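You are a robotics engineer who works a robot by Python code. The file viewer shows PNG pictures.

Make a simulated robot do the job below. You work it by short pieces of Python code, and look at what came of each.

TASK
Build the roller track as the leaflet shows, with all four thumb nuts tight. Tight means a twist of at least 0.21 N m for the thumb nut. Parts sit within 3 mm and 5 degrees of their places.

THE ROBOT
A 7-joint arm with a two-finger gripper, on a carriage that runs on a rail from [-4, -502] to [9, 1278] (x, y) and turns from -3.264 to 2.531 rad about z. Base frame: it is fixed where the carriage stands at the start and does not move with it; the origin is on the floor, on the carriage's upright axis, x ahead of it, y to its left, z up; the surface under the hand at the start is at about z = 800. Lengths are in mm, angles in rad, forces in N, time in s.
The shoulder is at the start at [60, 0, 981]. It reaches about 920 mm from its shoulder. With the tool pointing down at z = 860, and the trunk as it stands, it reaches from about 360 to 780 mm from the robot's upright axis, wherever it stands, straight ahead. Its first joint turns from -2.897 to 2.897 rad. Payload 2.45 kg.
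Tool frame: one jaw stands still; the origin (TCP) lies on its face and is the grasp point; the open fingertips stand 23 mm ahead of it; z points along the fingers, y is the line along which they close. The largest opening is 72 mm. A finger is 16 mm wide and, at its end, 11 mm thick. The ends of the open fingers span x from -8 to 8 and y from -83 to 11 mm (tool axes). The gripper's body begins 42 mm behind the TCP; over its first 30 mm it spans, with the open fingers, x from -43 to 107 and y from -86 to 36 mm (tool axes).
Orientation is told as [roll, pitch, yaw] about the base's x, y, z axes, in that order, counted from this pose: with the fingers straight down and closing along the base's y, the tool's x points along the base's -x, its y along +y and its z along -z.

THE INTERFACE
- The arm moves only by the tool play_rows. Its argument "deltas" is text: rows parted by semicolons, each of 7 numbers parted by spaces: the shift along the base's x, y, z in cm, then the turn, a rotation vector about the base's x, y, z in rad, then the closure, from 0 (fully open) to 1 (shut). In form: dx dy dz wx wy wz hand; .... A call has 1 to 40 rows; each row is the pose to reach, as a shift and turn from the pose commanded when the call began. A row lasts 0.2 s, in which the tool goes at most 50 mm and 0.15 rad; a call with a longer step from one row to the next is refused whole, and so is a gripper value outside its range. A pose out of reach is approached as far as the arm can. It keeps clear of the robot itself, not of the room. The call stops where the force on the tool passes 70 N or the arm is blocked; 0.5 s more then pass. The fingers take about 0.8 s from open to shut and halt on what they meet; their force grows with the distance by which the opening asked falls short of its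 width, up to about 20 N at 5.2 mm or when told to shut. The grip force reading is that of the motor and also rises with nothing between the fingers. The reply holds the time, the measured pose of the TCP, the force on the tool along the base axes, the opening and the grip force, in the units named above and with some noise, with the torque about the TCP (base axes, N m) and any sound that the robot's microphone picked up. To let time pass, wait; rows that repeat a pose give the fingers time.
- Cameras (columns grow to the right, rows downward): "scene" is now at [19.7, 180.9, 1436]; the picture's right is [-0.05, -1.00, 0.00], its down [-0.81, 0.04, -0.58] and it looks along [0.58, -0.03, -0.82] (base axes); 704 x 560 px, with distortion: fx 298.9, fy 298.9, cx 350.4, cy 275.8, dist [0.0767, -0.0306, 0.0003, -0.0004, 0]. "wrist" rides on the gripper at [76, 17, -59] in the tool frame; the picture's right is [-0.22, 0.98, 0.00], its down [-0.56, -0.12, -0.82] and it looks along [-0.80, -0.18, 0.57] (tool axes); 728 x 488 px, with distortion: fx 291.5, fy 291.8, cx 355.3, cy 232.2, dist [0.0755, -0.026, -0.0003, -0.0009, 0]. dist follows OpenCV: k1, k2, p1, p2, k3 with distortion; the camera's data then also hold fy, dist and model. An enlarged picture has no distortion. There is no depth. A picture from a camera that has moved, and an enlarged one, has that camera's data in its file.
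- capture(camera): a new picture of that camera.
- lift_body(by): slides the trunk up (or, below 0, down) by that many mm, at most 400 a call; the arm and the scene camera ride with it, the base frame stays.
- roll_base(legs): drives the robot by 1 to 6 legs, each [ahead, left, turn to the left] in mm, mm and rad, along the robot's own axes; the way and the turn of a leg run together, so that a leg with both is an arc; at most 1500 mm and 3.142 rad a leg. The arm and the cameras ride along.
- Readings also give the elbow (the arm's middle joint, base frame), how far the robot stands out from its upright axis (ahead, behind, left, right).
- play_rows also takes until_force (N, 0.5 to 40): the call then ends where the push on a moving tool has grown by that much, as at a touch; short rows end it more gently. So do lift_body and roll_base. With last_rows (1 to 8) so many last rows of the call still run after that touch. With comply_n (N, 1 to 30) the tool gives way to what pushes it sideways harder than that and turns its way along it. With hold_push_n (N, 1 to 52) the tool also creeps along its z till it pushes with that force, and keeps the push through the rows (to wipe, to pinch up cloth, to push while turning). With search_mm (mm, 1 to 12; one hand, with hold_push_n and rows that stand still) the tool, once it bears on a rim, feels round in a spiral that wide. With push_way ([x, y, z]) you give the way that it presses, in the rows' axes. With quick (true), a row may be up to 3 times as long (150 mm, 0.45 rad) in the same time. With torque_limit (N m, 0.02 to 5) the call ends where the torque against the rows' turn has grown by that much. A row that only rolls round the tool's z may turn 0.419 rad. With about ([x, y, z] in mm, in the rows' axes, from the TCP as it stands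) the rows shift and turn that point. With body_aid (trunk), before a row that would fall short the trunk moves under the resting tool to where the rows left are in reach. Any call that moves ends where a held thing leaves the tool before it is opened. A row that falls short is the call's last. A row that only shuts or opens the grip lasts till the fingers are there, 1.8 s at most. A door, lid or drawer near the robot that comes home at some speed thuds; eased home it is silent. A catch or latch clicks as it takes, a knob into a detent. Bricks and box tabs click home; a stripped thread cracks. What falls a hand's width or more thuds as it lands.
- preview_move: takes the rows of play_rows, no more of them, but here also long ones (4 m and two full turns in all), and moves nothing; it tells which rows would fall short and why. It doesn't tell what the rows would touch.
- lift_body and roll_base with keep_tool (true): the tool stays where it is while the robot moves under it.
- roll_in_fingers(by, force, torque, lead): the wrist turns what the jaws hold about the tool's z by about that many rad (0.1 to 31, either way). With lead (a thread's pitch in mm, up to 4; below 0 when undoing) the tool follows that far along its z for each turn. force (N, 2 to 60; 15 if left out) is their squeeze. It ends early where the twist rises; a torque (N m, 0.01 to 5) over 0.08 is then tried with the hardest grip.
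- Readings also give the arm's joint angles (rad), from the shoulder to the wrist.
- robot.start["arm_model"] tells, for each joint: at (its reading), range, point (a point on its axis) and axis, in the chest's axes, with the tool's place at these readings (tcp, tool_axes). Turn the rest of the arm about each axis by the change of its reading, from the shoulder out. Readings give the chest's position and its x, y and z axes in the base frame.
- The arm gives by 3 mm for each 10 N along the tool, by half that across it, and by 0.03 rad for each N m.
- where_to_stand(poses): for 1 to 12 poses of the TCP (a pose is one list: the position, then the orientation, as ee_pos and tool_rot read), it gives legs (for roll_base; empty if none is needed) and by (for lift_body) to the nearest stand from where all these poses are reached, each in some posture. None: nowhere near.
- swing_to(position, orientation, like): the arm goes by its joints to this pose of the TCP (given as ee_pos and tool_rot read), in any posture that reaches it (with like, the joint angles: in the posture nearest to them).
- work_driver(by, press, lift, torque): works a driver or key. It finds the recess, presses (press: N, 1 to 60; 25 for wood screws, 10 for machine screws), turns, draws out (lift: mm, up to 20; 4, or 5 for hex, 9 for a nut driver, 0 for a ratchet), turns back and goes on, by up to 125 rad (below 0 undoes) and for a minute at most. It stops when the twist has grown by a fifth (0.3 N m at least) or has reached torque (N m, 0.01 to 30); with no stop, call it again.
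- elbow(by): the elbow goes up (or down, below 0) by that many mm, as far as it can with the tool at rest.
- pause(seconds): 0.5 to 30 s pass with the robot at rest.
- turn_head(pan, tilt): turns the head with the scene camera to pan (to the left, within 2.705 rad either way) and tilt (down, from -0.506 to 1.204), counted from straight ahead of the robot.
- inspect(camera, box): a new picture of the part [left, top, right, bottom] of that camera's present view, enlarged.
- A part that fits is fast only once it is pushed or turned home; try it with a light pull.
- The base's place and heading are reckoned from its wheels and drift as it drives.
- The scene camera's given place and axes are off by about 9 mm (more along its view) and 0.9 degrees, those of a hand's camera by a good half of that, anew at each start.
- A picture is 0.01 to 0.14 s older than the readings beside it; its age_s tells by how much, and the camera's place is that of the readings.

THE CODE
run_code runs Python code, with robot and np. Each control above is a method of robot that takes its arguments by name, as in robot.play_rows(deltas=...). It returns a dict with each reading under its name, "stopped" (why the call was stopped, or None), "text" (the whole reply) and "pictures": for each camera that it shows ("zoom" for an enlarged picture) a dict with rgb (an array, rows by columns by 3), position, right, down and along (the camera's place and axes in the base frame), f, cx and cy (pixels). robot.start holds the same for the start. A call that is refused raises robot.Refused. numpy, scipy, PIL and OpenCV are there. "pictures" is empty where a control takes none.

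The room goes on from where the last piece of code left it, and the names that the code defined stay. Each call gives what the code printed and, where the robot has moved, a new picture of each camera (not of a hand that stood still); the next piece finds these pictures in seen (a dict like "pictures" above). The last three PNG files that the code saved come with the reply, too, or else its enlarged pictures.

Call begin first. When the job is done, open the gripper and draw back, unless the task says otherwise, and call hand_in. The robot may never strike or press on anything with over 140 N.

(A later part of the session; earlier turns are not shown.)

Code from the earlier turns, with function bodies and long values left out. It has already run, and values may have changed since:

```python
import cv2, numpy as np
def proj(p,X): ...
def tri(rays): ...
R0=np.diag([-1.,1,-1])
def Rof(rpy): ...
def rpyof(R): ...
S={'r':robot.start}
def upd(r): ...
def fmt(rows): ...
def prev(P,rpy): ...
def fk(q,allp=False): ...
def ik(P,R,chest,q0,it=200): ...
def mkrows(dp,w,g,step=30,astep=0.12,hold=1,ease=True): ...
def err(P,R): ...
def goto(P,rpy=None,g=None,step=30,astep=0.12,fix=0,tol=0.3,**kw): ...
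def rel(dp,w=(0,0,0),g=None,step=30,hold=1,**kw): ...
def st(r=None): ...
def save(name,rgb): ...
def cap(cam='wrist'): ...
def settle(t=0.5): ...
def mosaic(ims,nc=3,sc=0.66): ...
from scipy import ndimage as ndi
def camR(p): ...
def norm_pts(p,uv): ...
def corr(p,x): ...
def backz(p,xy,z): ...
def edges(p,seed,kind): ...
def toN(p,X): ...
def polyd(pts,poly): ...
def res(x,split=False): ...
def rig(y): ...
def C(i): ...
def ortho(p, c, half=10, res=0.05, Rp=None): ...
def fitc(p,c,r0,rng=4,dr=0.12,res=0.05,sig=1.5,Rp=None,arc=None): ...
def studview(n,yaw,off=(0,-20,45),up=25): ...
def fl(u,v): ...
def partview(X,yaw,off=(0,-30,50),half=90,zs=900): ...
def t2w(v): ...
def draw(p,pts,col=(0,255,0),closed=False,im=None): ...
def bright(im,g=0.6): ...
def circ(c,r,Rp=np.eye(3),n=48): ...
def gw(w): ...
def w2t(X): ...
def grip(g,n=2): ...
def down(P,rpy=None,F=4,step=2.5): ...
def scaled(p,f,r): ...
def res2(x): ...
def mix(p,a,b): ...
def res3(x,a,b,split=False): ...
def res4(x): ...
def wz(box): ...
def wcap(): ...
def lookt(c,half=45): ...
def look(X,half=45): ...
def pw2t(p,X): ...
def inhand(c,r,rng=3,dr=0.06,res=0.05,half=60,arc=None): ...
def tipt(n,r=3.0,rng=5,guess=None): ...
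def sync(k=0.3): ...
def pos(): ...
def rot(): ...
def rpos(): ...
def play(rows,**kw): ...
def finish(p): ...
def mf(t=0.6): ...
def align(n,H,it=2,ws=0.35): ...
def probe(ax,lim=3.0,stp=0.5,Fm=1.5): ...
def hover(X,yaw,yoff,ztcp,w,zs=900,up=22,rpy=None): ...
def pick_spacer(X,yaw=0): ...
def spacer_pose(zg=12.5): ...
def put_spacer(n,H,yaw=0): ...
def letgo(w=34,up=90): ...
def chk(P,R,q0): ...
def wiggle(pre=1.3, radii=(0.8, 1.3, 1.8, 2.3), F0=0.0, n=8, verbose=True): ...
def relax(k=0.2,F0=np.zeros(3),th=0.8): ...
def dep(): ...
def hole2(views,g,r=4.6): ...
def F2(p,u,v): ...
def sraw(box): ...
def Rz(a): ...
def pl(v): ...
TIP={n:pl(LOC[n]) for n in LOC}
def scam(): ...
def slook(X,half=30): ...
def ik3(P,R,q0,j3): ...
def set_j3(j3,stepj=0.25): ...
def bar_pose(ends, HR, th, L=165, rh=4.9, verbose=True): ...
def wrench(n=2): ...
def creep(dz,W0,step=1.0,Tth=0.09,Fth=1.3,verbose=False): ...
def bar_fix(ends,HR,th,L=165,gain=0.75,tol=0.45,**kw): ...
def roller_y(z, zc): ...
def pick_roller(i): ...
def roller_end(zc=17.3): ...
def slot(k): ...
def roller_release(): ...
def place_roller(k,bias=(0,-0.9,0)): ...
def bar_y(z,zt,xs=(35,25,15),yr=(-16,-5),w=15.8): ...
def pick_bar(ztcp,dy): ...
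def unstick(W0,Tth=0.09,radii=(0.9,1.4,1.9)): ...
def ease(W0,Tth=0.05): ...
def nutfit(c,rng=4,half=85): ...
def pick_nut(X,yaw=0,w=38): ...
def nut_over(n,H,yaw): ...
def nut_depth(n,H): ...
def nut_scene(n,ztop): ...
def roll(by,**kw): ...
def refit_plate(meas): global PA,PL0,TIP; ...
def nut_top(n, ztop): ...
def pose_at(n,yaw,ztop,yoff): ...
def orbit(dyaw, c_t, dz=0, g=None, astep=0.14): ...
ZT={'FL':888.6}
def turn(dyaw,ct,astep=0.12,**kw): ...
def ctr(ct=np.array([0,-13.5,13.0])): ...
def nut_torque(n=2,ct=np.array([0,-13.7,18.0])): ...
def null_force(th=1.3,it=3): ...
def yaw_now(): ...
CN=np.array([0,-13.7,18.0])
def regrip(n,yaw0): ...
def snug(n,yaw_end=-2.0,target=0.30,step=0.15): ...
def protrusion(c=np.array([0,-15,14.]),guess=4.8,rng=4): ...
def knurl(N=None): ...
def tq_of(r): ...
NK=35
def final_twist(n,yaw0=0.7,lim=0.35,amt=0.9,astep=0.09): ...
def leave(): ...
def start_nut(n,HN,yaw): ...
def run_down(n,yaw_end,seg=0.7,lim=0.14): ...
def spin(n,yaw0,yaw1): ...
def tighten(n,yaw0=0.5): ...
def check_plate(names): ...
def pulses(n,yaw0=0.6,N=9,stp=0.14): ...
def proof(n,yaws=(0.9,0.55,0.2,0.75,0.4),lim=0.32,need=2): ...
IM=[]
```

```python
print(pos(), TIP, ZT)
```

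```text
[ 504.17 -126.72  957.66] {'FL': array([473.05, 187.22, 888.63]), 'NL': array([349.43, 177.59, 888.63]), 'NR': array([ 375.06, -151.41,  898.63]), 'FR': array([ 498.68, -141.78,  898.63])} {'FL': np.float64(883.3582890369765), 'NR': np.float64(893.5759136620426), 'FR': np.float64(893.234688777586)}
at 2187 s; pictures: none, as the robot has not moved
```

```python
goto([pos()[0],pos()[1],965]); goto([430,200,965],[0,0,0]); g=pick_nut([383,543,822]); t=(g['X']+2*g['S'])/3; HN=np.r_[t[:2],t[2]+14]; print(HN)
```

```text
hover [ -1.67 -18.28  35.04] 13.05 [ -1.12 -18.01  34.31]
down [  0.6 -16.6  13.5] 13.05 [  1.13 -16.34  12.94]
t 2204.1 pos [382.9, 556.8, 959.3] rot [0.002, 0.004, -0.004] F [0.3, 0.7, -0.5] T [0.02, -0.01, 0.01] w 26.5 19.9 q [-0.602, 0.607, 0.585, 1.401, -0.757, 1.461, 0.796]
   > mean force: [0.04, -0.36, -0.27]
held [ -0.58 -14.07  13.5 ] 13.02 [ -0.17 -13.9   13.08]
[ -0.31 -13.96  27.22]
at 2204 s; pictures: scene, wrist, m.png, b.png
```

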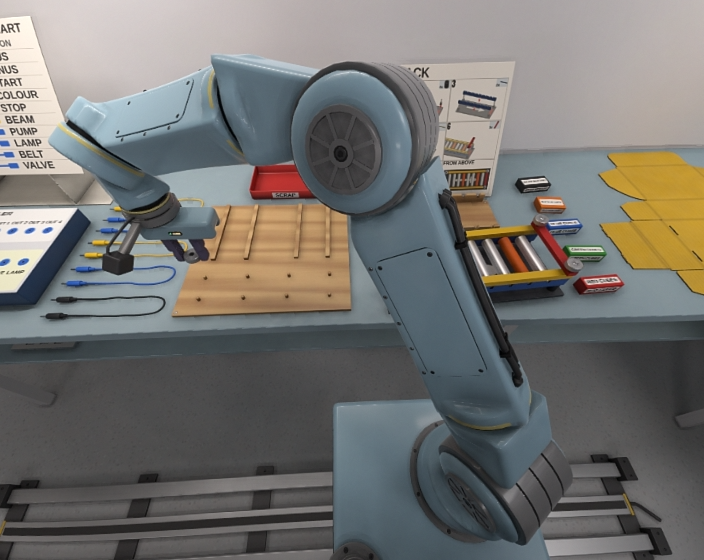

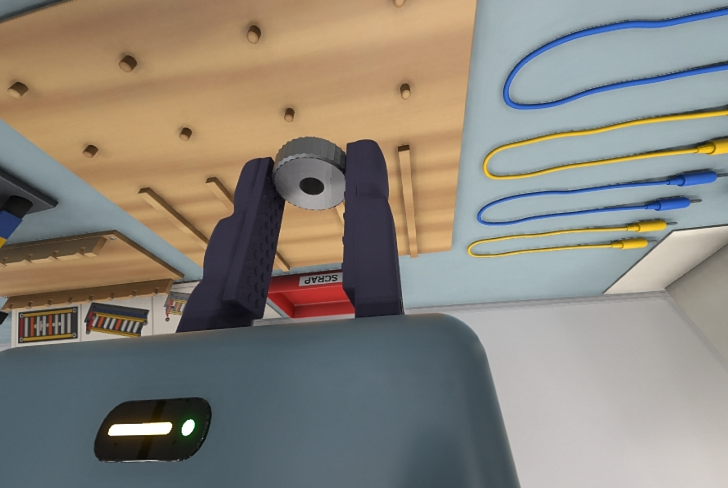

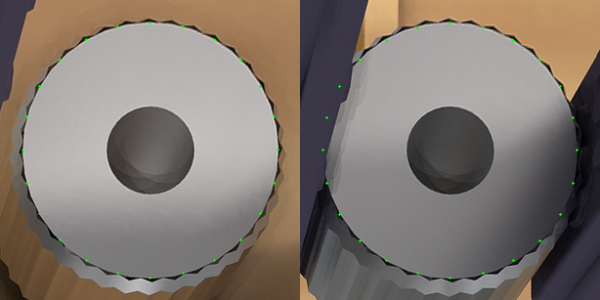

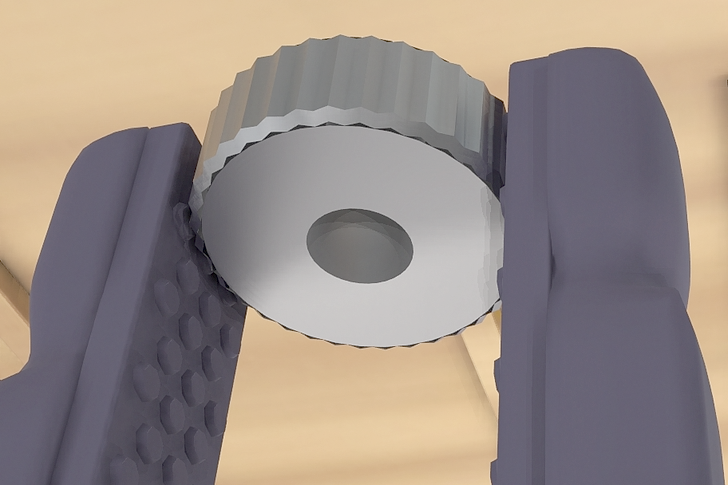

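```python
goto([420,300,965],[0,0,0.8]); st(); d=start_nut('NL',HN,1.8); st()
```

```text
t 2206.7 pos [420.9, 301.1, 964.9] rot [-0.001, -0.003, 0.797] F [0.8, -0.5, -0.4] T [-0.01, 0.01, -0.03] w 26.5 19.3 q [0.169, 0.272, 0.817, 1.946, -0.562, 1.194, -0.374]
   > joints allow a turn about the tool's z of: [3.491, -2.967]
tip [  0.43 -12.5   55.05] [ -0.16 -12.76  56.03] move [ -1.2   -0.81 -28.18]
tip [ -0.62 -13.81  54.62] [ -1.22 -14.07  55.59] move [ -0.19   0.52 -27.74]
tip [  0.44 -13.49  54.32] [ -0.45 -13.88  55.78] move [ -0.25  -0.47 -27.61]
STOPPED: stopped in row 11: the force on the tool changed by as much as was asked; the commanded pose now lies on the row's line, as far along as the tool got
depth 4.067502064735891
STOPPED: stopped in row 3: it sank and bears again, or is held from two sides; the commanded pose is now the measured one
t 2229.8 pos [335.8, 173.4, 902.3] rot [-0.014, -0.005, 1.804] F [2.1, 1.9, -1.4] T [0.02, 0.01, 0.04] w 26.5 20.3 q [0.312, 0.014, 0.579, 2.429, -0.216, 0.799, -1.742]
   > mean force: [1.71, 1.21, 1.6]
   > joints allow a turn about the tool's z of: [4.712, -1.222]
   > the tool went since the first touch: [-0.4, -0.3, -0.1]
   > stopped in row 3: it sank and bears again, or is held from two sides; the commanded pose is now the measured one
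depth 13.353965415510288
[0.43 1.06 0.21] [ -0.47 -13.96  13.63]
t 2231.1 pos [335.8, 173.4, 902.3] rot [-0.014, -0.005, 1.804] F [0.7, 0.9, 0.5] T [0.04, -0.02, 0.06] w 26.5 19.7 q [0.312, 0.014, 0.579, 2.429, -0.216, 0.799, -1.742]
   > mean force: [0.43, 1.06, 0.21]
at 2231 s; pictures: scene, wrist, b.png
```

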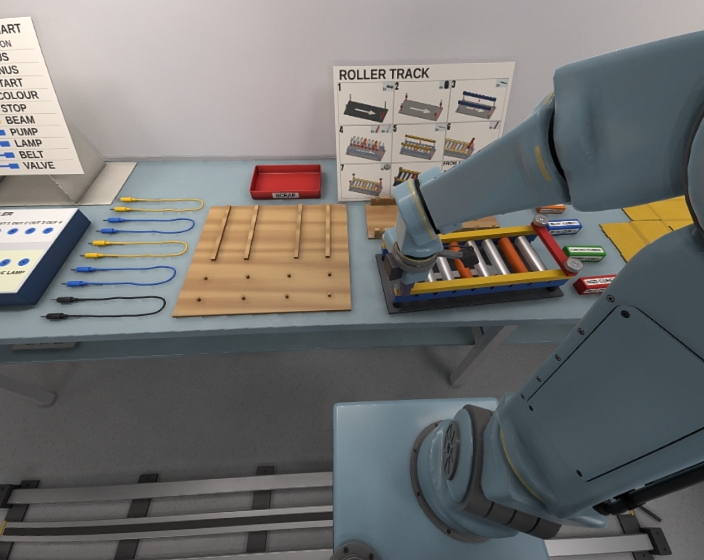

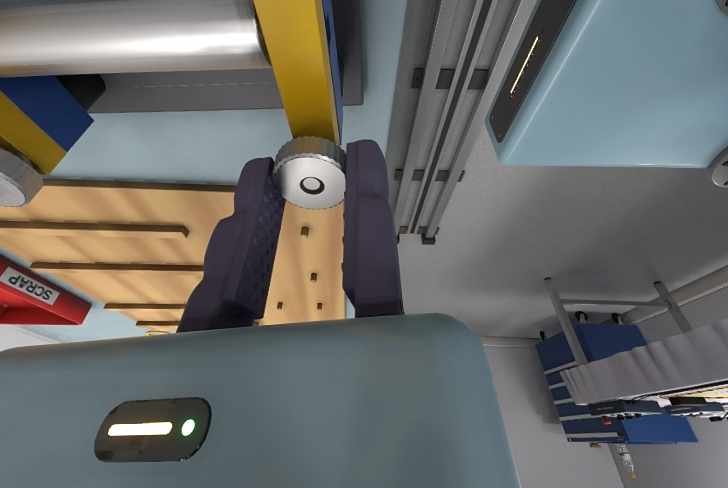

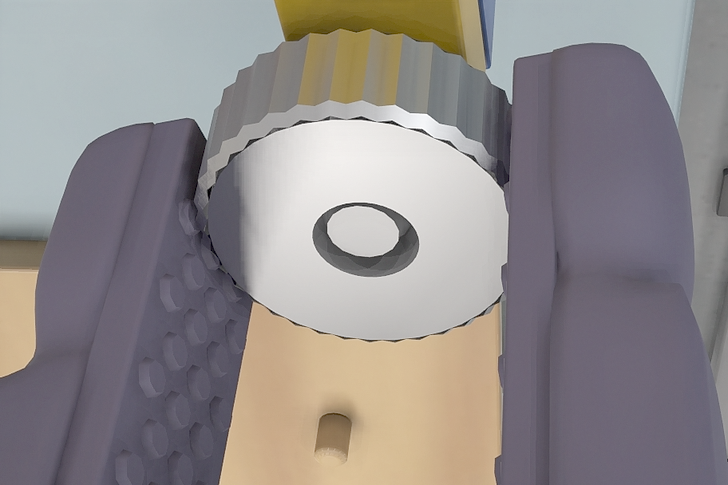

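```python
print(spin('NL',1.8,-2.1)); st()
```

```text
start protrusion -0.9588584723581306
 stroke -3.9 forces [4.2, 1.0, 6.0, 3.2, 3.4, 2.3] protrusion expected -0.18 seen -0.50 j [0.279, 2.124]
 regrip [ -2.3  -18.37  12.72] 13.17 w 27.4 [-0.43  0.09 -0.09]
 stroke -3.9 forces [2.3, 1.5, 2.0, 2.7, 2.1, 1.2] protrusion expected 0.28 seen 0.28 j [0.183, 2.136]
 regrip [ -0.92 -19.18  12.17] 13.0 w 26.4 [-0.29 -0.29 -0.3 ]
 stroke -3.9 forces [3.6, 3.2, 5.0, 2.5, 4.7, 3.3] protrusion expected 1.05 seen 1.10 j [0.122, 2.126]
 regrip [ -1.45 -18.74  12.8 ] 12.92 w 27.5 [-0.2  -0.47 -0.12]
 stroke -3.9 forces [4.5, 5.0, 3.5, 5.4, 4.5, 3.6] protrusion expected 1.87 seen 1.87 j [0.166, 2.136]
 regrip [ -1.96 -18.05  13.6 ] 12.95 w 26.3 [0.09 0.17 0.53]
 stroke -3.9 forces [2.9, 2.9, 1.8, 3.8, 2.0, 2.3] protrusion expected 2.65 seen 2.64 j [0.099, 2.135]
 regrip [ -1.54 -18.24  13.91] 13.0 w 26.8 [-0.15  0.06 -0.4 ]
 stroke -3.9 forces [5.5, 2.1, 2.1, 1.6, 4.9, 4.5] protrusion expected 3.41 seen 3.39 j [0.044, 2.121]
 regrip [ -1.01 -18.74  12.01] 12.97 w 26.6 [-0.52 -0.2  -0.01]
STOPPED: stopped in row 3: the torque grew by the amount asked; the commanded pose is now the measured one
  stop; protrusion about 3.83
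seated (array([  0.78, -13.38,  12.76]), np.float64(3.956309992240122))
seated
t 2436.7 pos [354.4, 187.3, 897.7] rot [0.001, 0.0, -0.403] F [0.1, -0.6, 0.0] T [-0.03, 0.04, -0.09] w 26.2 20.0 q [-0.119, 0.077, 0.183, 2.368, -0.23, 0.81, 0.506]
   > joints allow a turn about the tool's z of: [2.443, -3.491]
   > stopped in row 3: the torque grew by the amount asked; the commanded pose is now the measured one
at 2437 s; pictures: scene, wrist, b.png
```

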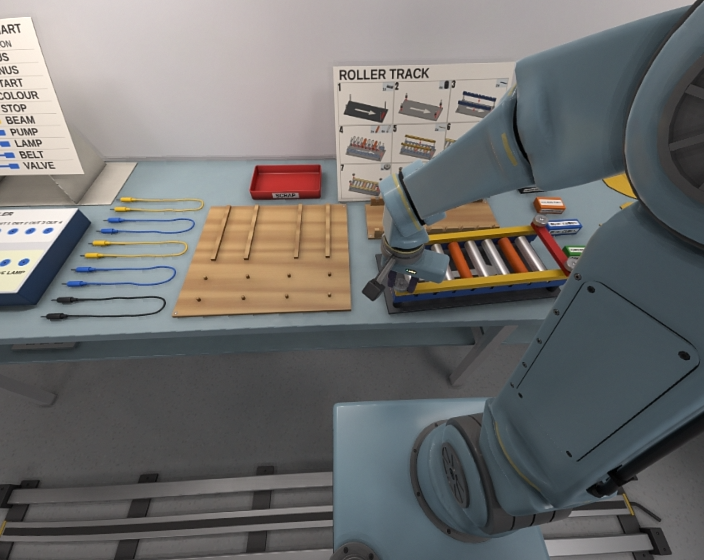

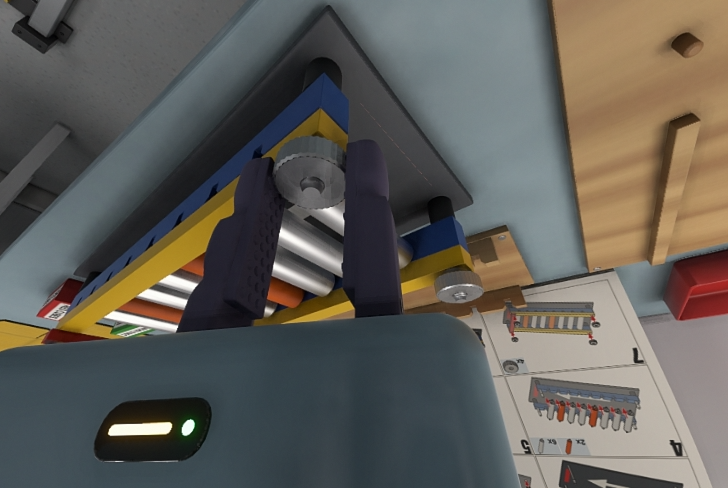

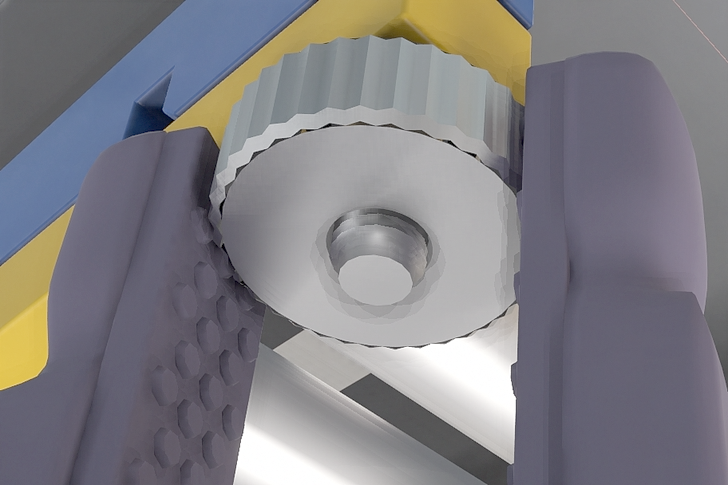

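```python
print(tighten('NL',0.6)); st()
```

```text
regrip [ -0.61 -16.5   13.21] 12.97 w 26.6 [ 0.36 -0.06 -0.51]
hand 0.62, nut 0.077 (mod 0.18), twist in reply 0.18 [-2.2 -0.1 -0.2] protrusion 3.79 -> 3.88 [ -0.32 -13.72  13.26]
 regrip [ -0.55 -17.77  13.59] 12.9 w 26.2 [ 0.45 -0.59  0.02]
hand 0.62, nut 0.052 (mod 0.18), twist in reply 0.26 [ 0.6 -0.4  1. ] protrusion 3.96 -> 3.98 [  0.72 -13.71  13.11]
 regrip [ -0.32 -17.42  13.43] 12.97 w 26.2 [ 0.82  3.09 -3.29]
hand 0.61, nut -0.040 (mod 0.18), twist in reply 0.03 [ 0.6 -0.7  0.7] protrusion 3.97 -> 3.91 [  1.7  -13.82  12.55]
 regrip [  1.21 -18.01  12.94] 12.87 w 27.5 [-0.37  0.12  0.25]
hand 0.62, nut -0.083 (mod 0.18), twist in reply 0.13 [ 3.  -0.7 -0.2] protrusion 4.08 -> 4.00 [  1.65 -13.97  12.55]
 regrip [  0.08 -17.59  12.84] 13.0 w 26.7 [-0.39  0.55  0.18]
hand 0.61, nut -0.087 (mod 0.18), twist in reply 0.12 [-1.1  0.4 -0.9] protrusion 4.08 -> 4.00 [ -0.   -13.98  13.69]
False
t 2486.3 pos [348.8, 191.7, 897.5] rot [-0.001, 0.002, -0.018] F [-2.5, -0.4, 0.5] T [-0.02, 0.02, 0.02] w 27.1 19.9 q [-0.115, 0.07, 0.197, 2.379, -0.236, 0.81, 0.134]
   > mean force: [-2.03, 0.03, 0.34]
at 2486 s; pictures: scene, wrist, 3361_zoom.png, 3364_zoom.png, 3365_zoom.png
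```

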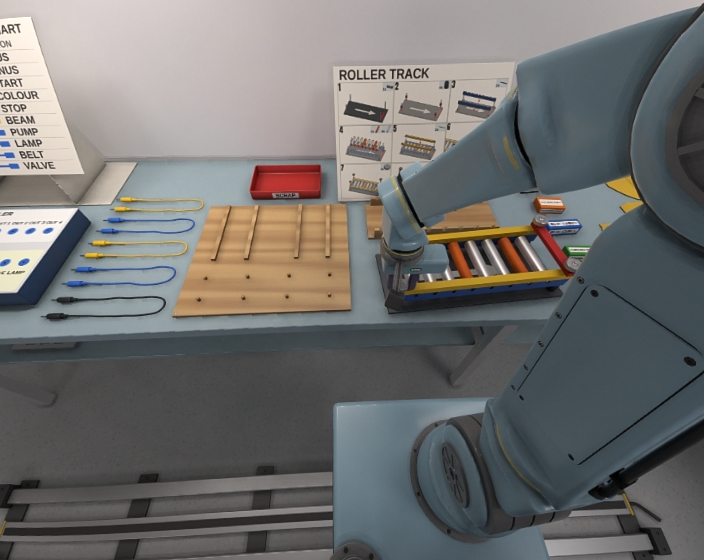

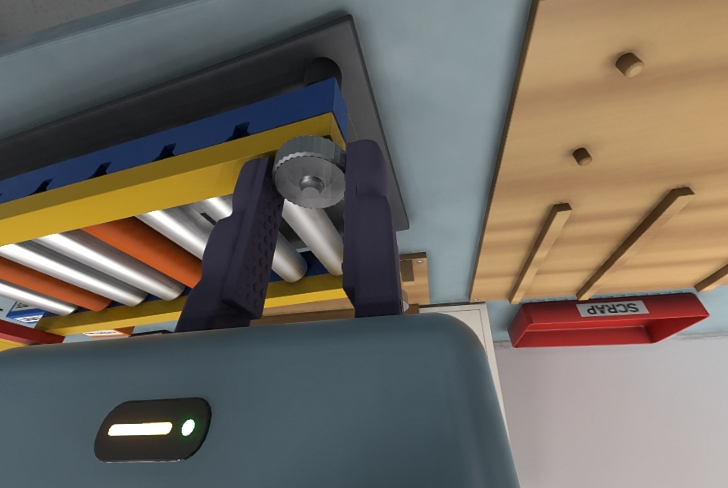

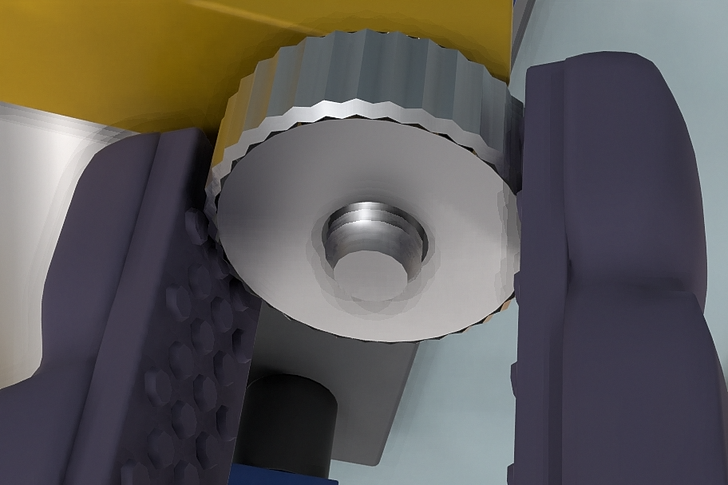

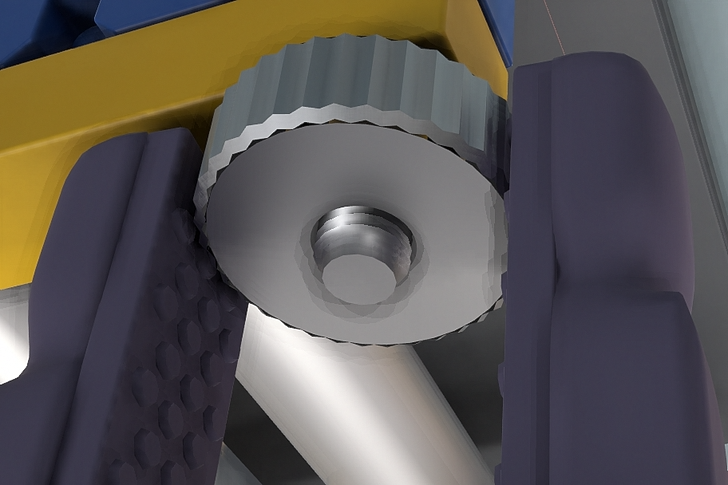

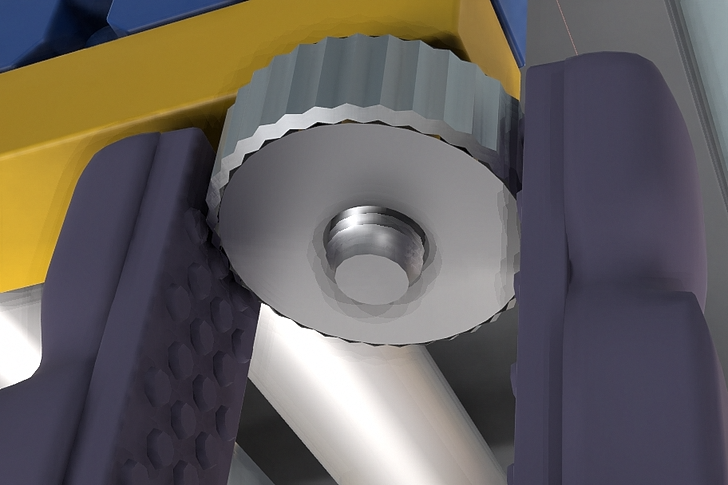

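```python
print(proof('NL',yaws=(0.9,0.55,0.2,0.75,0.4,1.0,0.3))); st()
```

```text
regrip [  0.58 -17.35  13.66] 12.97 w 26.6 [2.52 0.27 0.37]
STOPPED: stopped in row 4: the torque grew by the amount asked; the commanded pose is now the measured one
  hand 0.20, twist in reply -0.22, protrusion 4.03
 regrip [ -0.25 -17.37  14.27] 12.9 w 26.7 [-0.73  0.57  0.27]
STOPPED: stopped in row 6: the torque grew by the amount asked; the commanded pose is now the measured one
  hand 0.44, twist in reply -0.04, protrusion 4.16
2
t 2504.7 pos [348.0, 190.1, 896.2] rot [-0.006, -0.001, 0.119] F [-0.7, -2.4, 0.0] T [0.0, 0.0, -0.04] w 26.7 19.7 q [-0.115, 0.068, 0.201, 2.384, -0.239, 0.803, 0.01]
   > mean force: [-0.4, -1.77, 0.09]
at 2505 s; pictures: scene, wrist, 3383_zoom.png, 3389_zoom.png, 3397_zoom.png
```

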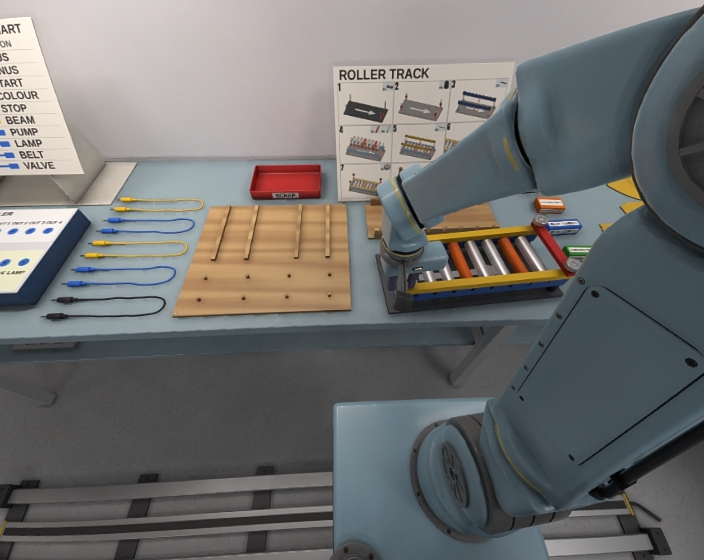

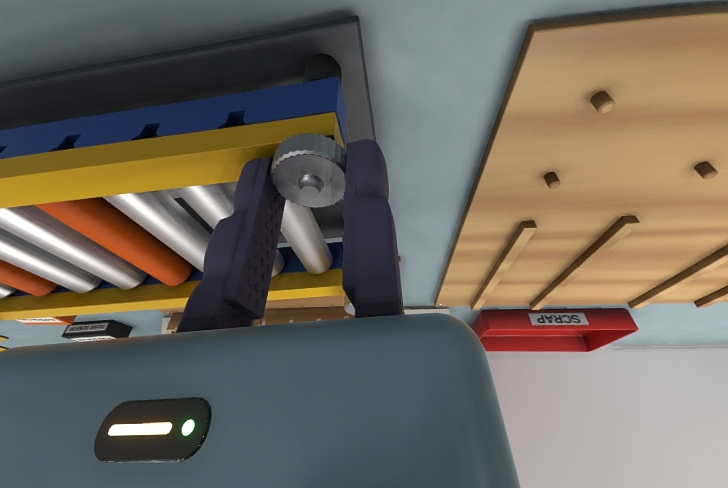

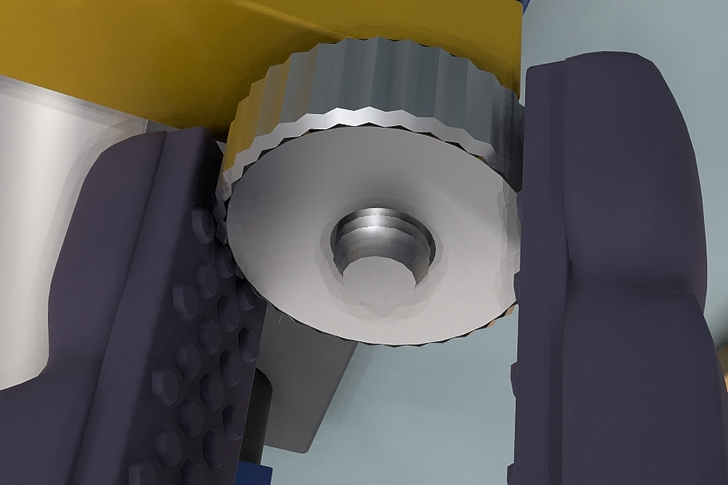

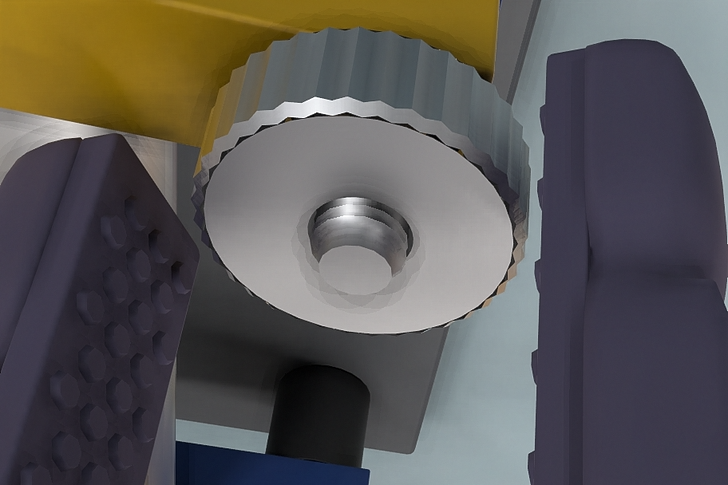

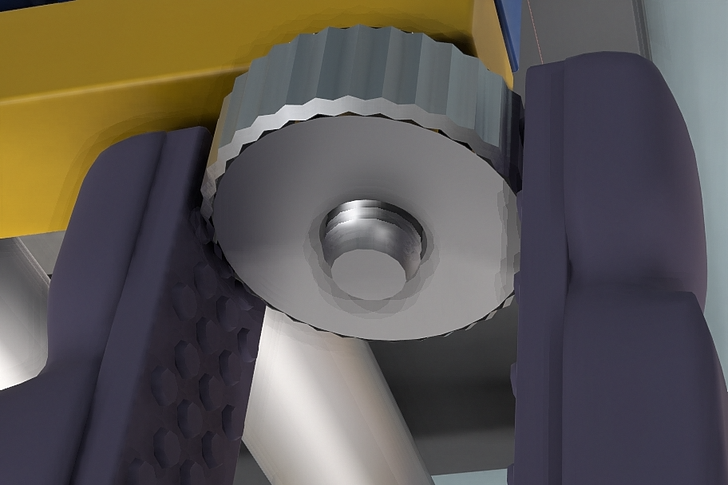

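```python
print(CN,NK)
o=pulses('NL',0.7,N=9,stp=0.12); st()
```

```text
[  0.  -13.7  18. ] 35
 regrip [  0.71 -17.25  13.03] 12.97 w 26.2 [-3.65 -0.07 -0.32]
hand 0.113 nut 0.018  twist now 0.28 later 0.19 [ 0.1 -0.1 -1. ] [  0.85 -13.97  13.26]
hand 0.122 nut 0.007  twist now 0.22 later 0.19 [-2.2  1.9 -0.3] [  1.74 -13.85  12.69]
hand 0.120 nut 0.001  twist now 0.12 later 0.09 [ 0.5 -0.4  2.7] [  0.78 -13.89  12.55]
hand 0.126 nut -0.004  twist now 0.04 later 0.06 [ 0.5 -2.9  0.1] [  0.65 -13.85  12.97]
hand 0.115 nut 0.001  twist now 0.33 later 0.15 [-1.4  0.3 -0.2] [  0.92 -13.44  12.41]
hand 0.119 nut 0.052  twist now 0.23 later 0.13 [-0.4  0.2 -0.1] [  0.38 -13.9   12.97]
hand 0.121 nut 0.007  twist now 0.17 later 0.12 [-1.5 -4.4  0.2] [  1.07 -13.97  12.27]
hand 0.121 nut -0.003  twist now 0.15 later 0.10 [ 0.1  1.1 -0.2] [  0.58 -14.02  12.97]
hand 0.124 nut 0.155  twist now 0.06 later -0.01 [-2.   1.3  0.5] [  1.04 -13.44  12.41]
protrusion 4.1828218950758185
t 2524.2 pos [354.1, 188.8, 896.4] rot [0.004, 0.001, -0.38] F [-0.5, 2.0, -0.6] T [0.05, 0.03, -0.03] w 26.6 20.1 q [-0.141, 0.079, 0.159, 2.372, -0.225, 0.805, 0.482]
   > mean force: [-1.19, 1.62, -0.44]
at 2524 s; pictures: scene, wrist, 3441_zoom.png, 3444_zoom.png, 3445_zoom.png
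```

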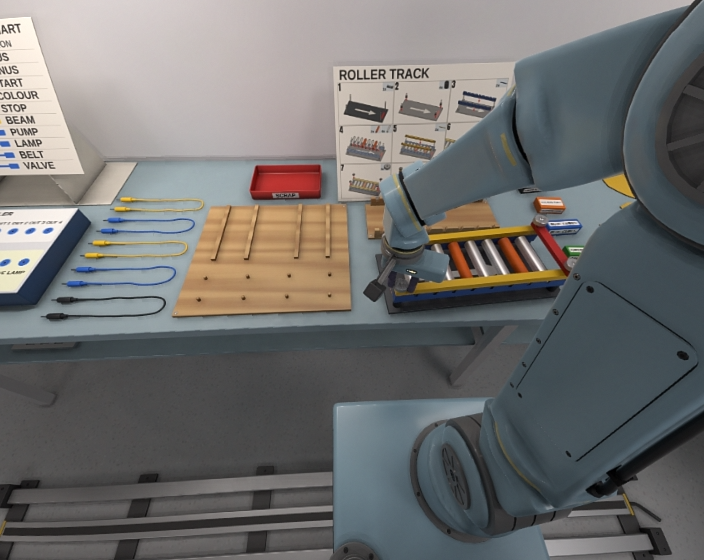

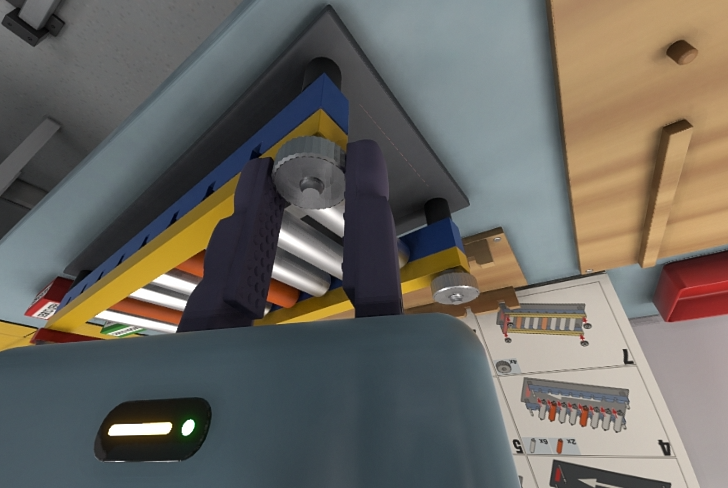

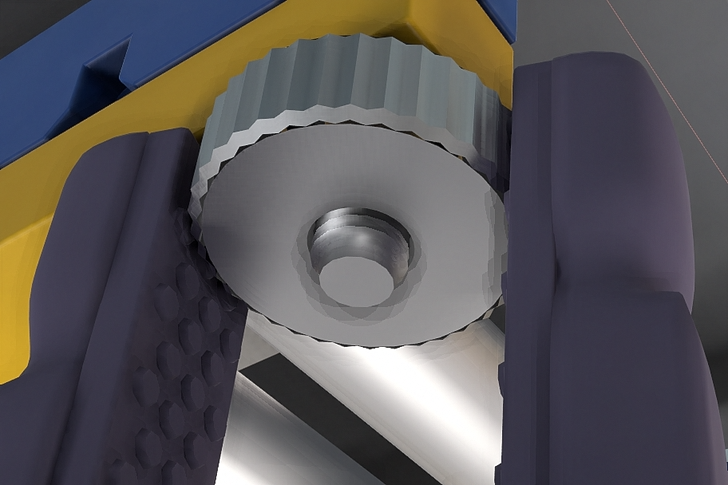

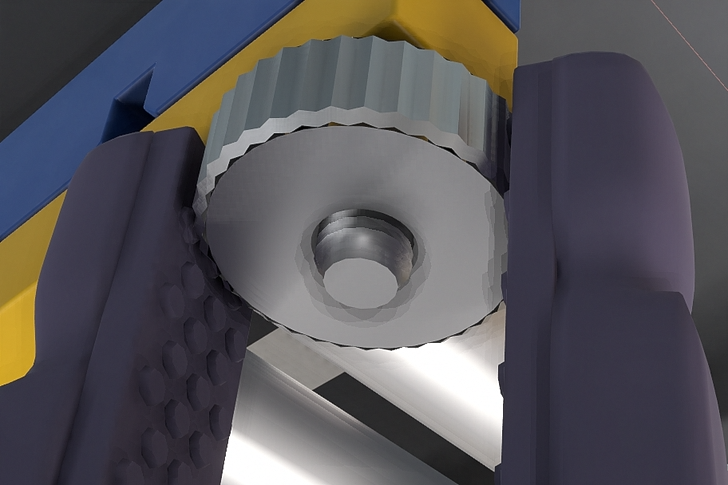

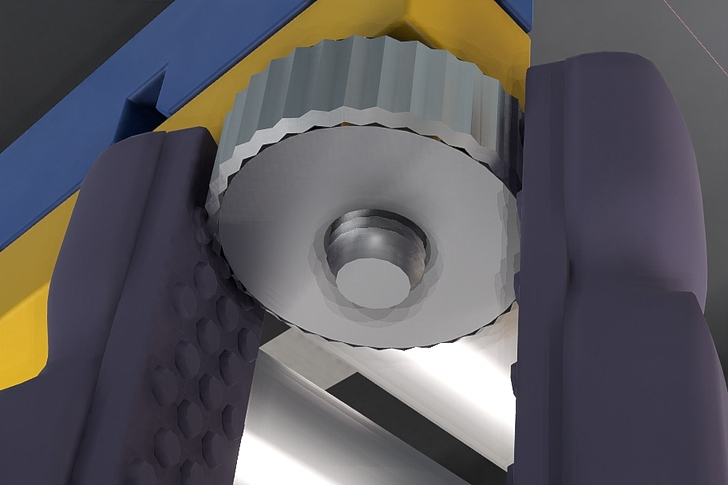

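```python
o=pulses('NL',0.95,N=8,stp=0.12); o=pulses('NL',0.5,N=8,stp=0.12); st()
```

```text
regrip [ -1.09 -16.88  12.95] 12.87 w 26.8 [ 0.03  0.64 -3.59]
hand 0.122 nut -0.009  twist now 0.17 later 0.10 [ 0.2 -1.   0.4] [  1.29 -13.76  13.4 ]
hand 0.124 nut 0.123  twist now 0.12 later 0.06 [ 0.4 -0.3  0.8] [  1.18 -13.62  13.54]
hand 0.116 nut 0.069  twist now 0.21 later 0.12 [-0.3 -2.  -0.6] [  0.17 -13.72  14.27]
hand 0.116 nut 0.008  twist now 0.22 later 0.18 [3.6 0.6 0.7] [  0.84 -13.81  14.13]
hand 0.123 nut -0.003  twist now 0.19 later 0.16 [0.7 1.1 2.3] [  1.02 -13.85  13.69]
hand 0.123 nut 0.008  twist now 0.10 later 0.11 [ 1.4 -2.   0.5] [  0.12 -14.1   14.27]
hand 0.117 nut -0.007  twist now 0.04 later 0.06 [ 0.5 -2.4 -1.3] [  0.26 -13.64  13.84]
hand 0.114 nut 0.017  twist now 0.24 later 0.16 [ 1.2 -1.1 -0.8] [  1.13 -13.67  13.54]
protrusion 4.038067818354577
 regrip [  0.13 -17.22  14.02] 12.9 w 26.2 [-0.26  0.45 -0.24]
hand 0.114 nut 0.005  twist now 0.21 later 0.16 [ 0.4 -1.5  2.8] [  0.65 -13.9   13.98]
hand 0.120 nut 0.004  twist now 0.11 later 0.08 [ 1.9 -1.9  0.6] [  0.31 -14.09  14.13]
hand 0.122 nut -0.009  twist now 0.08 later 0.09 [ 2.3 -3.   0. ] [  0.78 -13.67  13.54]
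hand 0.115 nut 0.005  twist now 0.22 later 0.15 [-0.7 -1.6  0.3] [ -0.   -13.6   13.69]
hand 0.123 nut 0.017  twist now 0.27 later 0.16 [ 0.  -0.1  0.2] [  0.27 -13.9   13.98]
hand 0.122 nut 0.010  twist now 0.19 later 0.08 [-0.8  0.8 -0.5] [  0.44 -13.93  13.4 ]
hand 0.120 nut 0.000  twist now 0.12 later 0.14 [ 1.4 -1.2  2.9] [  0.95 -14.    13.26]
hand 0.120 nut -0.011  twist now 0.06 later 0.03 [-1.6 -0.1 -0.7] [  0.72 -13.76  14.42]
protrusion 4.055911663187686
t 2560.0 pos [356.1, 186.8, 899.1] rot [0.003, 0.001, -0.46] F [-0.5, -0.3, -0.1] T [0.08, -0.02, 0.01] w 26.4 19.4 q [-0.15, 0.077, 0.147, 2.365, -0.229, 0.812, 0.557]
   > mean force: [-1.05, 0.6, 0.08]
at 2560 s; pictures: scene, wrist, 3525_zoom.png, 3529_zoom.png, 3530_zoom.png
```

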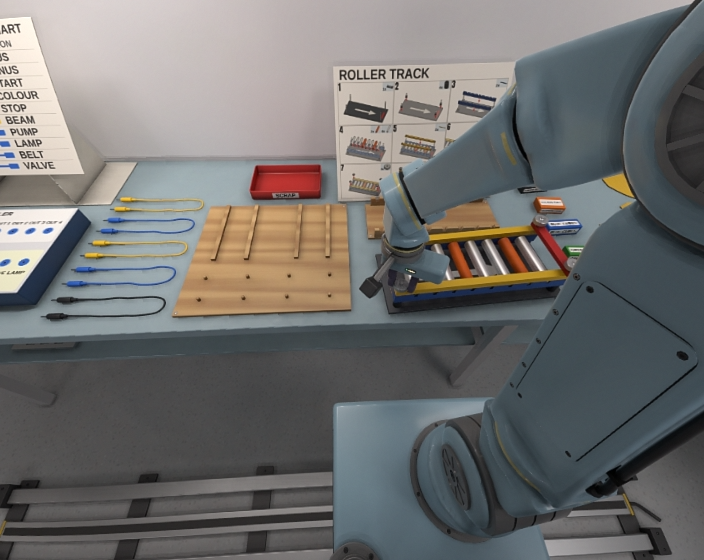

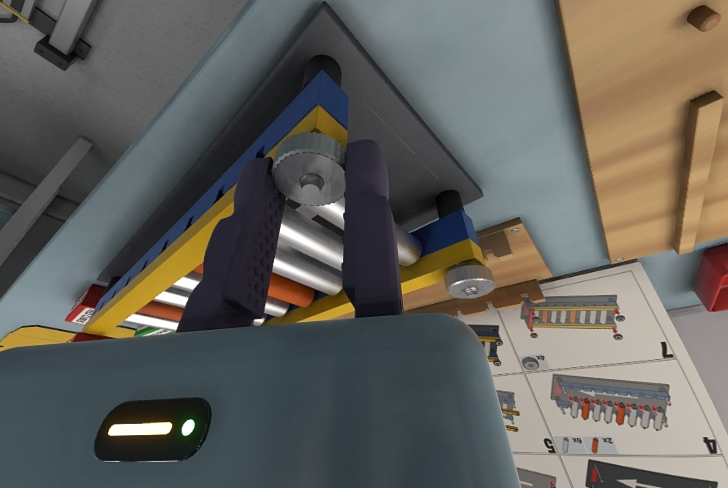

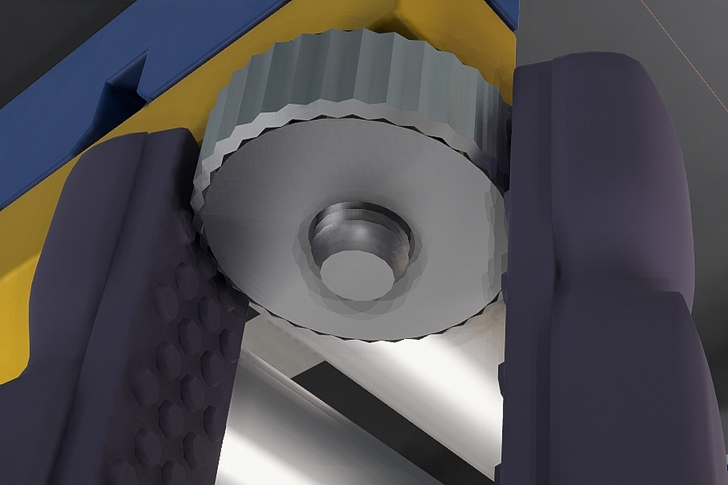

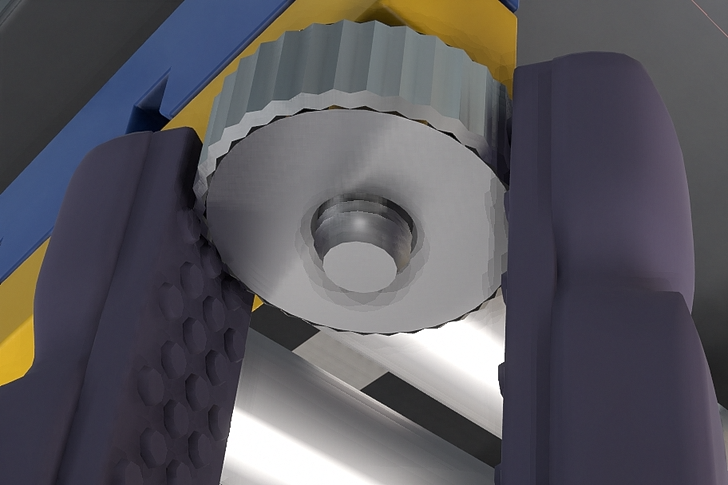

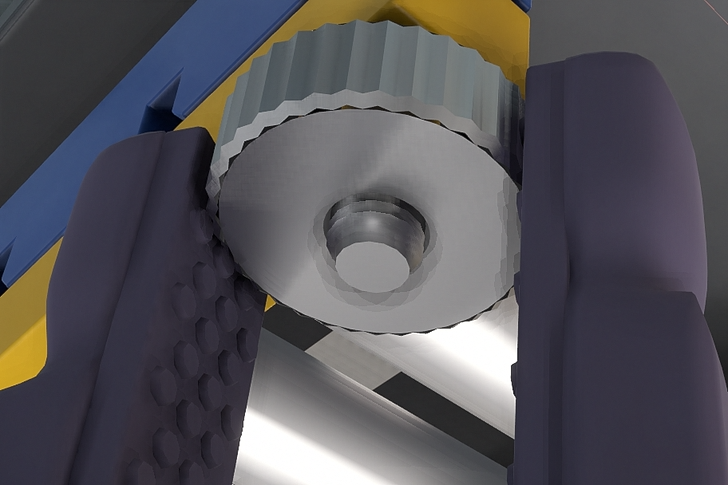

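```python
def open_phase(n,yaw0):
    grip(gw(36));rel(rot()@[0,3.8,0],hold=0)
    dy=yaw0-yaw_now()
    if abs(dy)>0.02:
        r=play(orbit(dy,np.array([0,-17.5,13.]),astep=0.14)+orbit(dy,np.array([0,-17.5,13.]))[-1:]);assert not r['stopped']
    goto(pos(),[0,0,yaw0]);settle()
    z=lookt([0,-17,13],85);T=z['T'];c=np.array([0,-17.5,pos()[2]-ZT[n]])
    g=fitc(T,c,12.95,rng=4,dr=0.035,res=0.1,Rp=R0);Sx=scaled(T,g,12.95);t=(g['X']+Sx)/2;ZT[n]=ZT[n]+0.3*(c[2]-Sx[2])
    assert np.linalg.norm(t[:2]-c[:2])<3.9,(t,g['r'])
    th=np.linspace(-1.0,1.0,800);prof=0
    for k in (1.012,1.022,1.032):
        uv=proj(T,g['X']+g['r']*k*np.c_[np.cos(th),np.sin(th),0*th]).astype(np.float32)
        prof=prof+cv2.remap(z['rgb'],uv[None,:,0],uv[None,:,1],cv2.INTER_LINEAR)[0].astype(float).mean(1)
    prof=np.log(prof+10);prof=(prof-ndi.gaussian_filter1d(prof,50))*np.hanning(800)
    a=(prof*np.exp(-1j*NK*th)).sum();ph=-np.angle(a)/NK-S['r']['tool_rot'][2]
    f=fitc(T,Sx-[0,0,4.2],3.0,rng=1.8,dr=0.04,Rp=R0);o,d=f['ray'];tt=((Sx-o)[:2]@d[:2])/(d[:2]@d[:2]);tp=o+tt*d
    return ph,abs(a),t,Sx[2]-tp[2],z
def converge(n,yaw0=0.7,K=4,steps=6,stp=0.1):
    per=2*np.pi/NK;ph0,a,t,p,z=open_phase(n,yaw0);ims=[z['rgb']];print('protrusion %.2f amp %.1f'%(p,a))
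    for k in range(K):
        rel(rot()@(t-[0,-13.7,12.8]),hold=0);grip(1.0);null_force();tw=[]
        for i in range(steps):
            r=play(orbit(-stp,CN,astep=stp+1e-6));t0,F=tq_of(r);tw.append(round(float(t0),2));assert not r['stopped']
        ph,a,t,p,z=open_phase(n,yaw0);d=(ph-ph0+0.03)%per-0.03;ph0=ph;ims.append(z['rgb'])
        print('twists',tw,'nut moved %.3f amp %.1f protrusion %.2f'%(d,a,p),t)
        rel(rot()@(t-[0,-17.5,13.0]),hold=0) if k==K-1 else None
    rel(rot()@[0,-3.8,0],hold=0)   # leave as regrip/leave expect
    return ims
ims=converge('NL',0.7,K=5)
```

```text
protrusion 4.04 amp 78.7
twists [0.09, 0.23, 0.26, 0.24, 0.1, 0.06] nut moved 0.030 amp 112.4 protrusion 4.02 [  0.28 -18.64  12.97]
twists [0.09, 0.2, 0.23, 0.25, 0.19, 0.13] nut moved 0.034 amp 72.7 protrusion 4.03 [ -0.22 -17.68  12.89]
twists [0.13, 0.11, 0.26, 0.18, 0.15, 0.13] nut moved 0.022 amp 94.8 protrusion 4.02 [ -0.8  -18.74  11.96]
twists [0.1, 0.03, 0.13, 0.24, 0.15, 0.18] nut moved 0.023 amp 108.3 protrusion 4.02 [  0.46 -18.79  11.73]
twists [0.11, 0.07, 0.23, 0.24, 0.19, 0.19] nut moved 0.021 amp 114.2 protrusion 4.01 [ -0.47 -17.5   12.42]
at 2624 s; pictures: scene, wrist, 3588_zoom.png, 3608_zoom.png, 3628_zoom.png
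```

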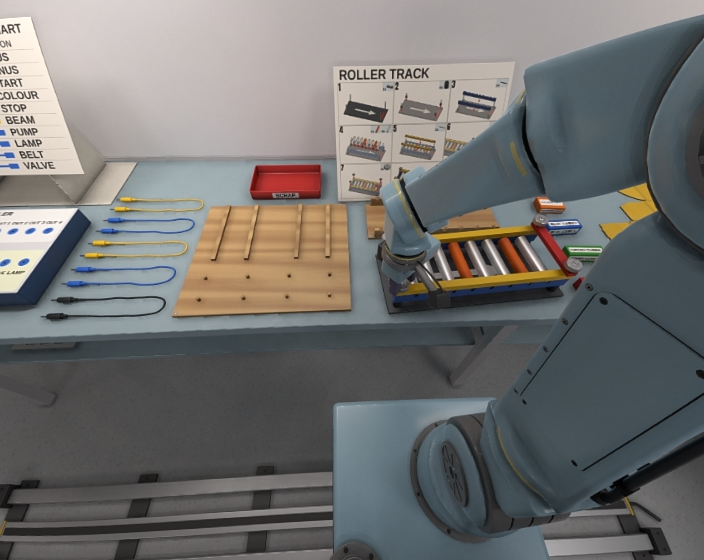

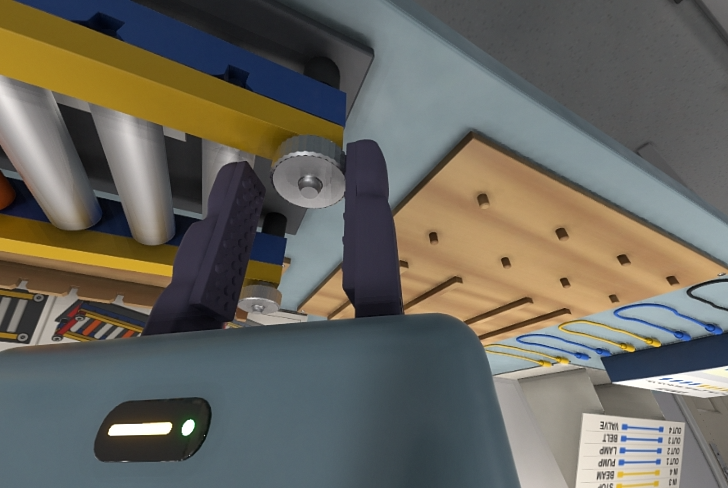

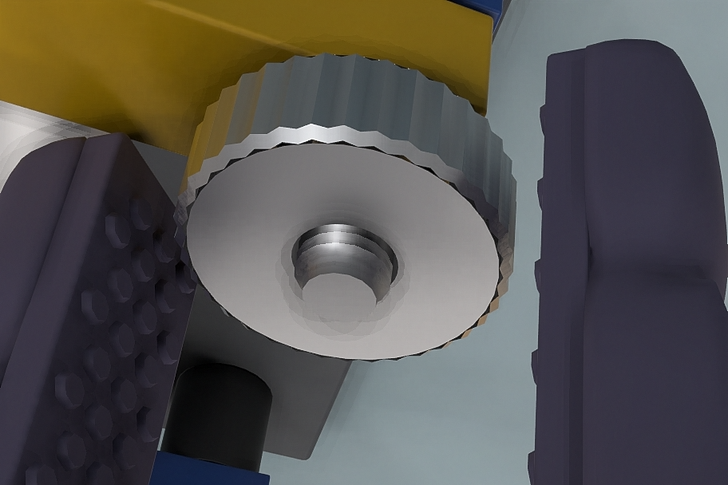

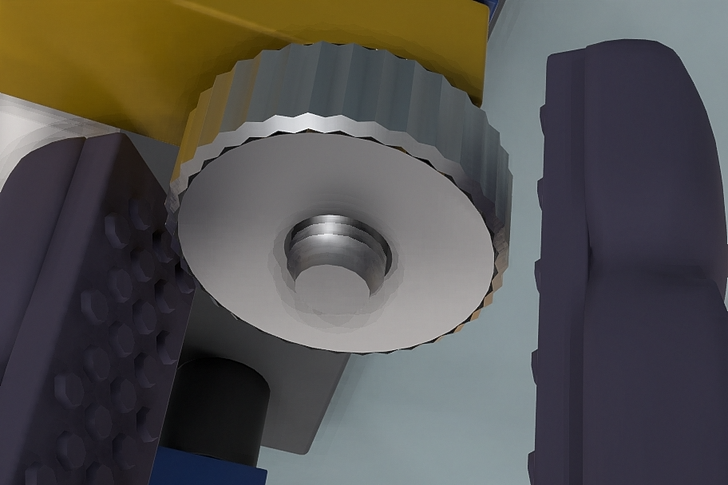

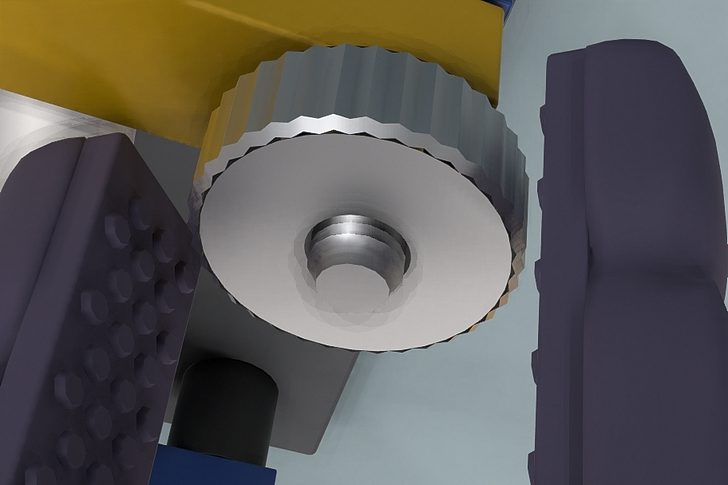

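```python
def converge2(n,yaw0=0.7,K=5,amt=0.75,astep=0.13,lim=0.38,zz=12.6):
    per=2*np.pi/NK;ph0,a,t,p,z=open_phase(n,yaw0);print('protrusion %.2f amp %.1f'%(p,a))
    for k in range(K):
        rel(rot()@(t-[0,-13.7,zz]),hold=0);grip(1.0);null_force();y0=S['r']['tool_rot'][2]
        r=play(orbit(-amt,CN,astep=astep),torque_limit=lim);t0,F=tq_of(r);hand=y0-r['tool_rot'][2]
        assert not r['stopped'] or 'torque' in r['stopped']
        ph,a,t,p,z=open_phase(n,yaw0);d=(ph-ph0+0.03)%per-0.03;ph0=ph
        print('hand %.2f twist at end %.2f'%(hand,t0),'LIMIT' if r['stopped'] else '','nut moved %.3f amp %.1f protrusion %.2f'%(d,a,p),t)
    rel(rot()@(t-[0,-14.3,13.0]),hold=0)
converge2('NL',0.7,K=6)
```

```text
protrusion 4.04 amp 115.7
hand 0.75 twist at end 0.04  nut moved 0.021 amp 64.7 protrusion 4.10 [ -0.22 -17.29  12.63]
hand 0.75 twist at end 0.11  nut moved 0.017 amp 61.5 protrusion 4.11 [ -0.2  -17.82  12.09]
hand 0.76 twist at end 0.07  nut moved 0.018 amp 81.0 protrusion 4.05 [  1.1  -18.44  13.27]
hand 0.75 twist at end 0.16  nut moved 0.016 amp 4.1 protrusion 4.20 [ -0.13 -16.75  12.19]
hand 0.74 twist at end 0.12  nut moved 0.014 amp 114.3 protrusion 4.05 [ -0.74 -17.51  12.44]
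hand 0.74 twist at end 0.13  nut moved 0.018 amp 97.7 protrusion 4.01 [  1.72 -18.35  12.63]
at 2682 s; pictures: scene, wrist, 3682_zoom.png, 3694_zoom.png, 3704_zoom.png
```

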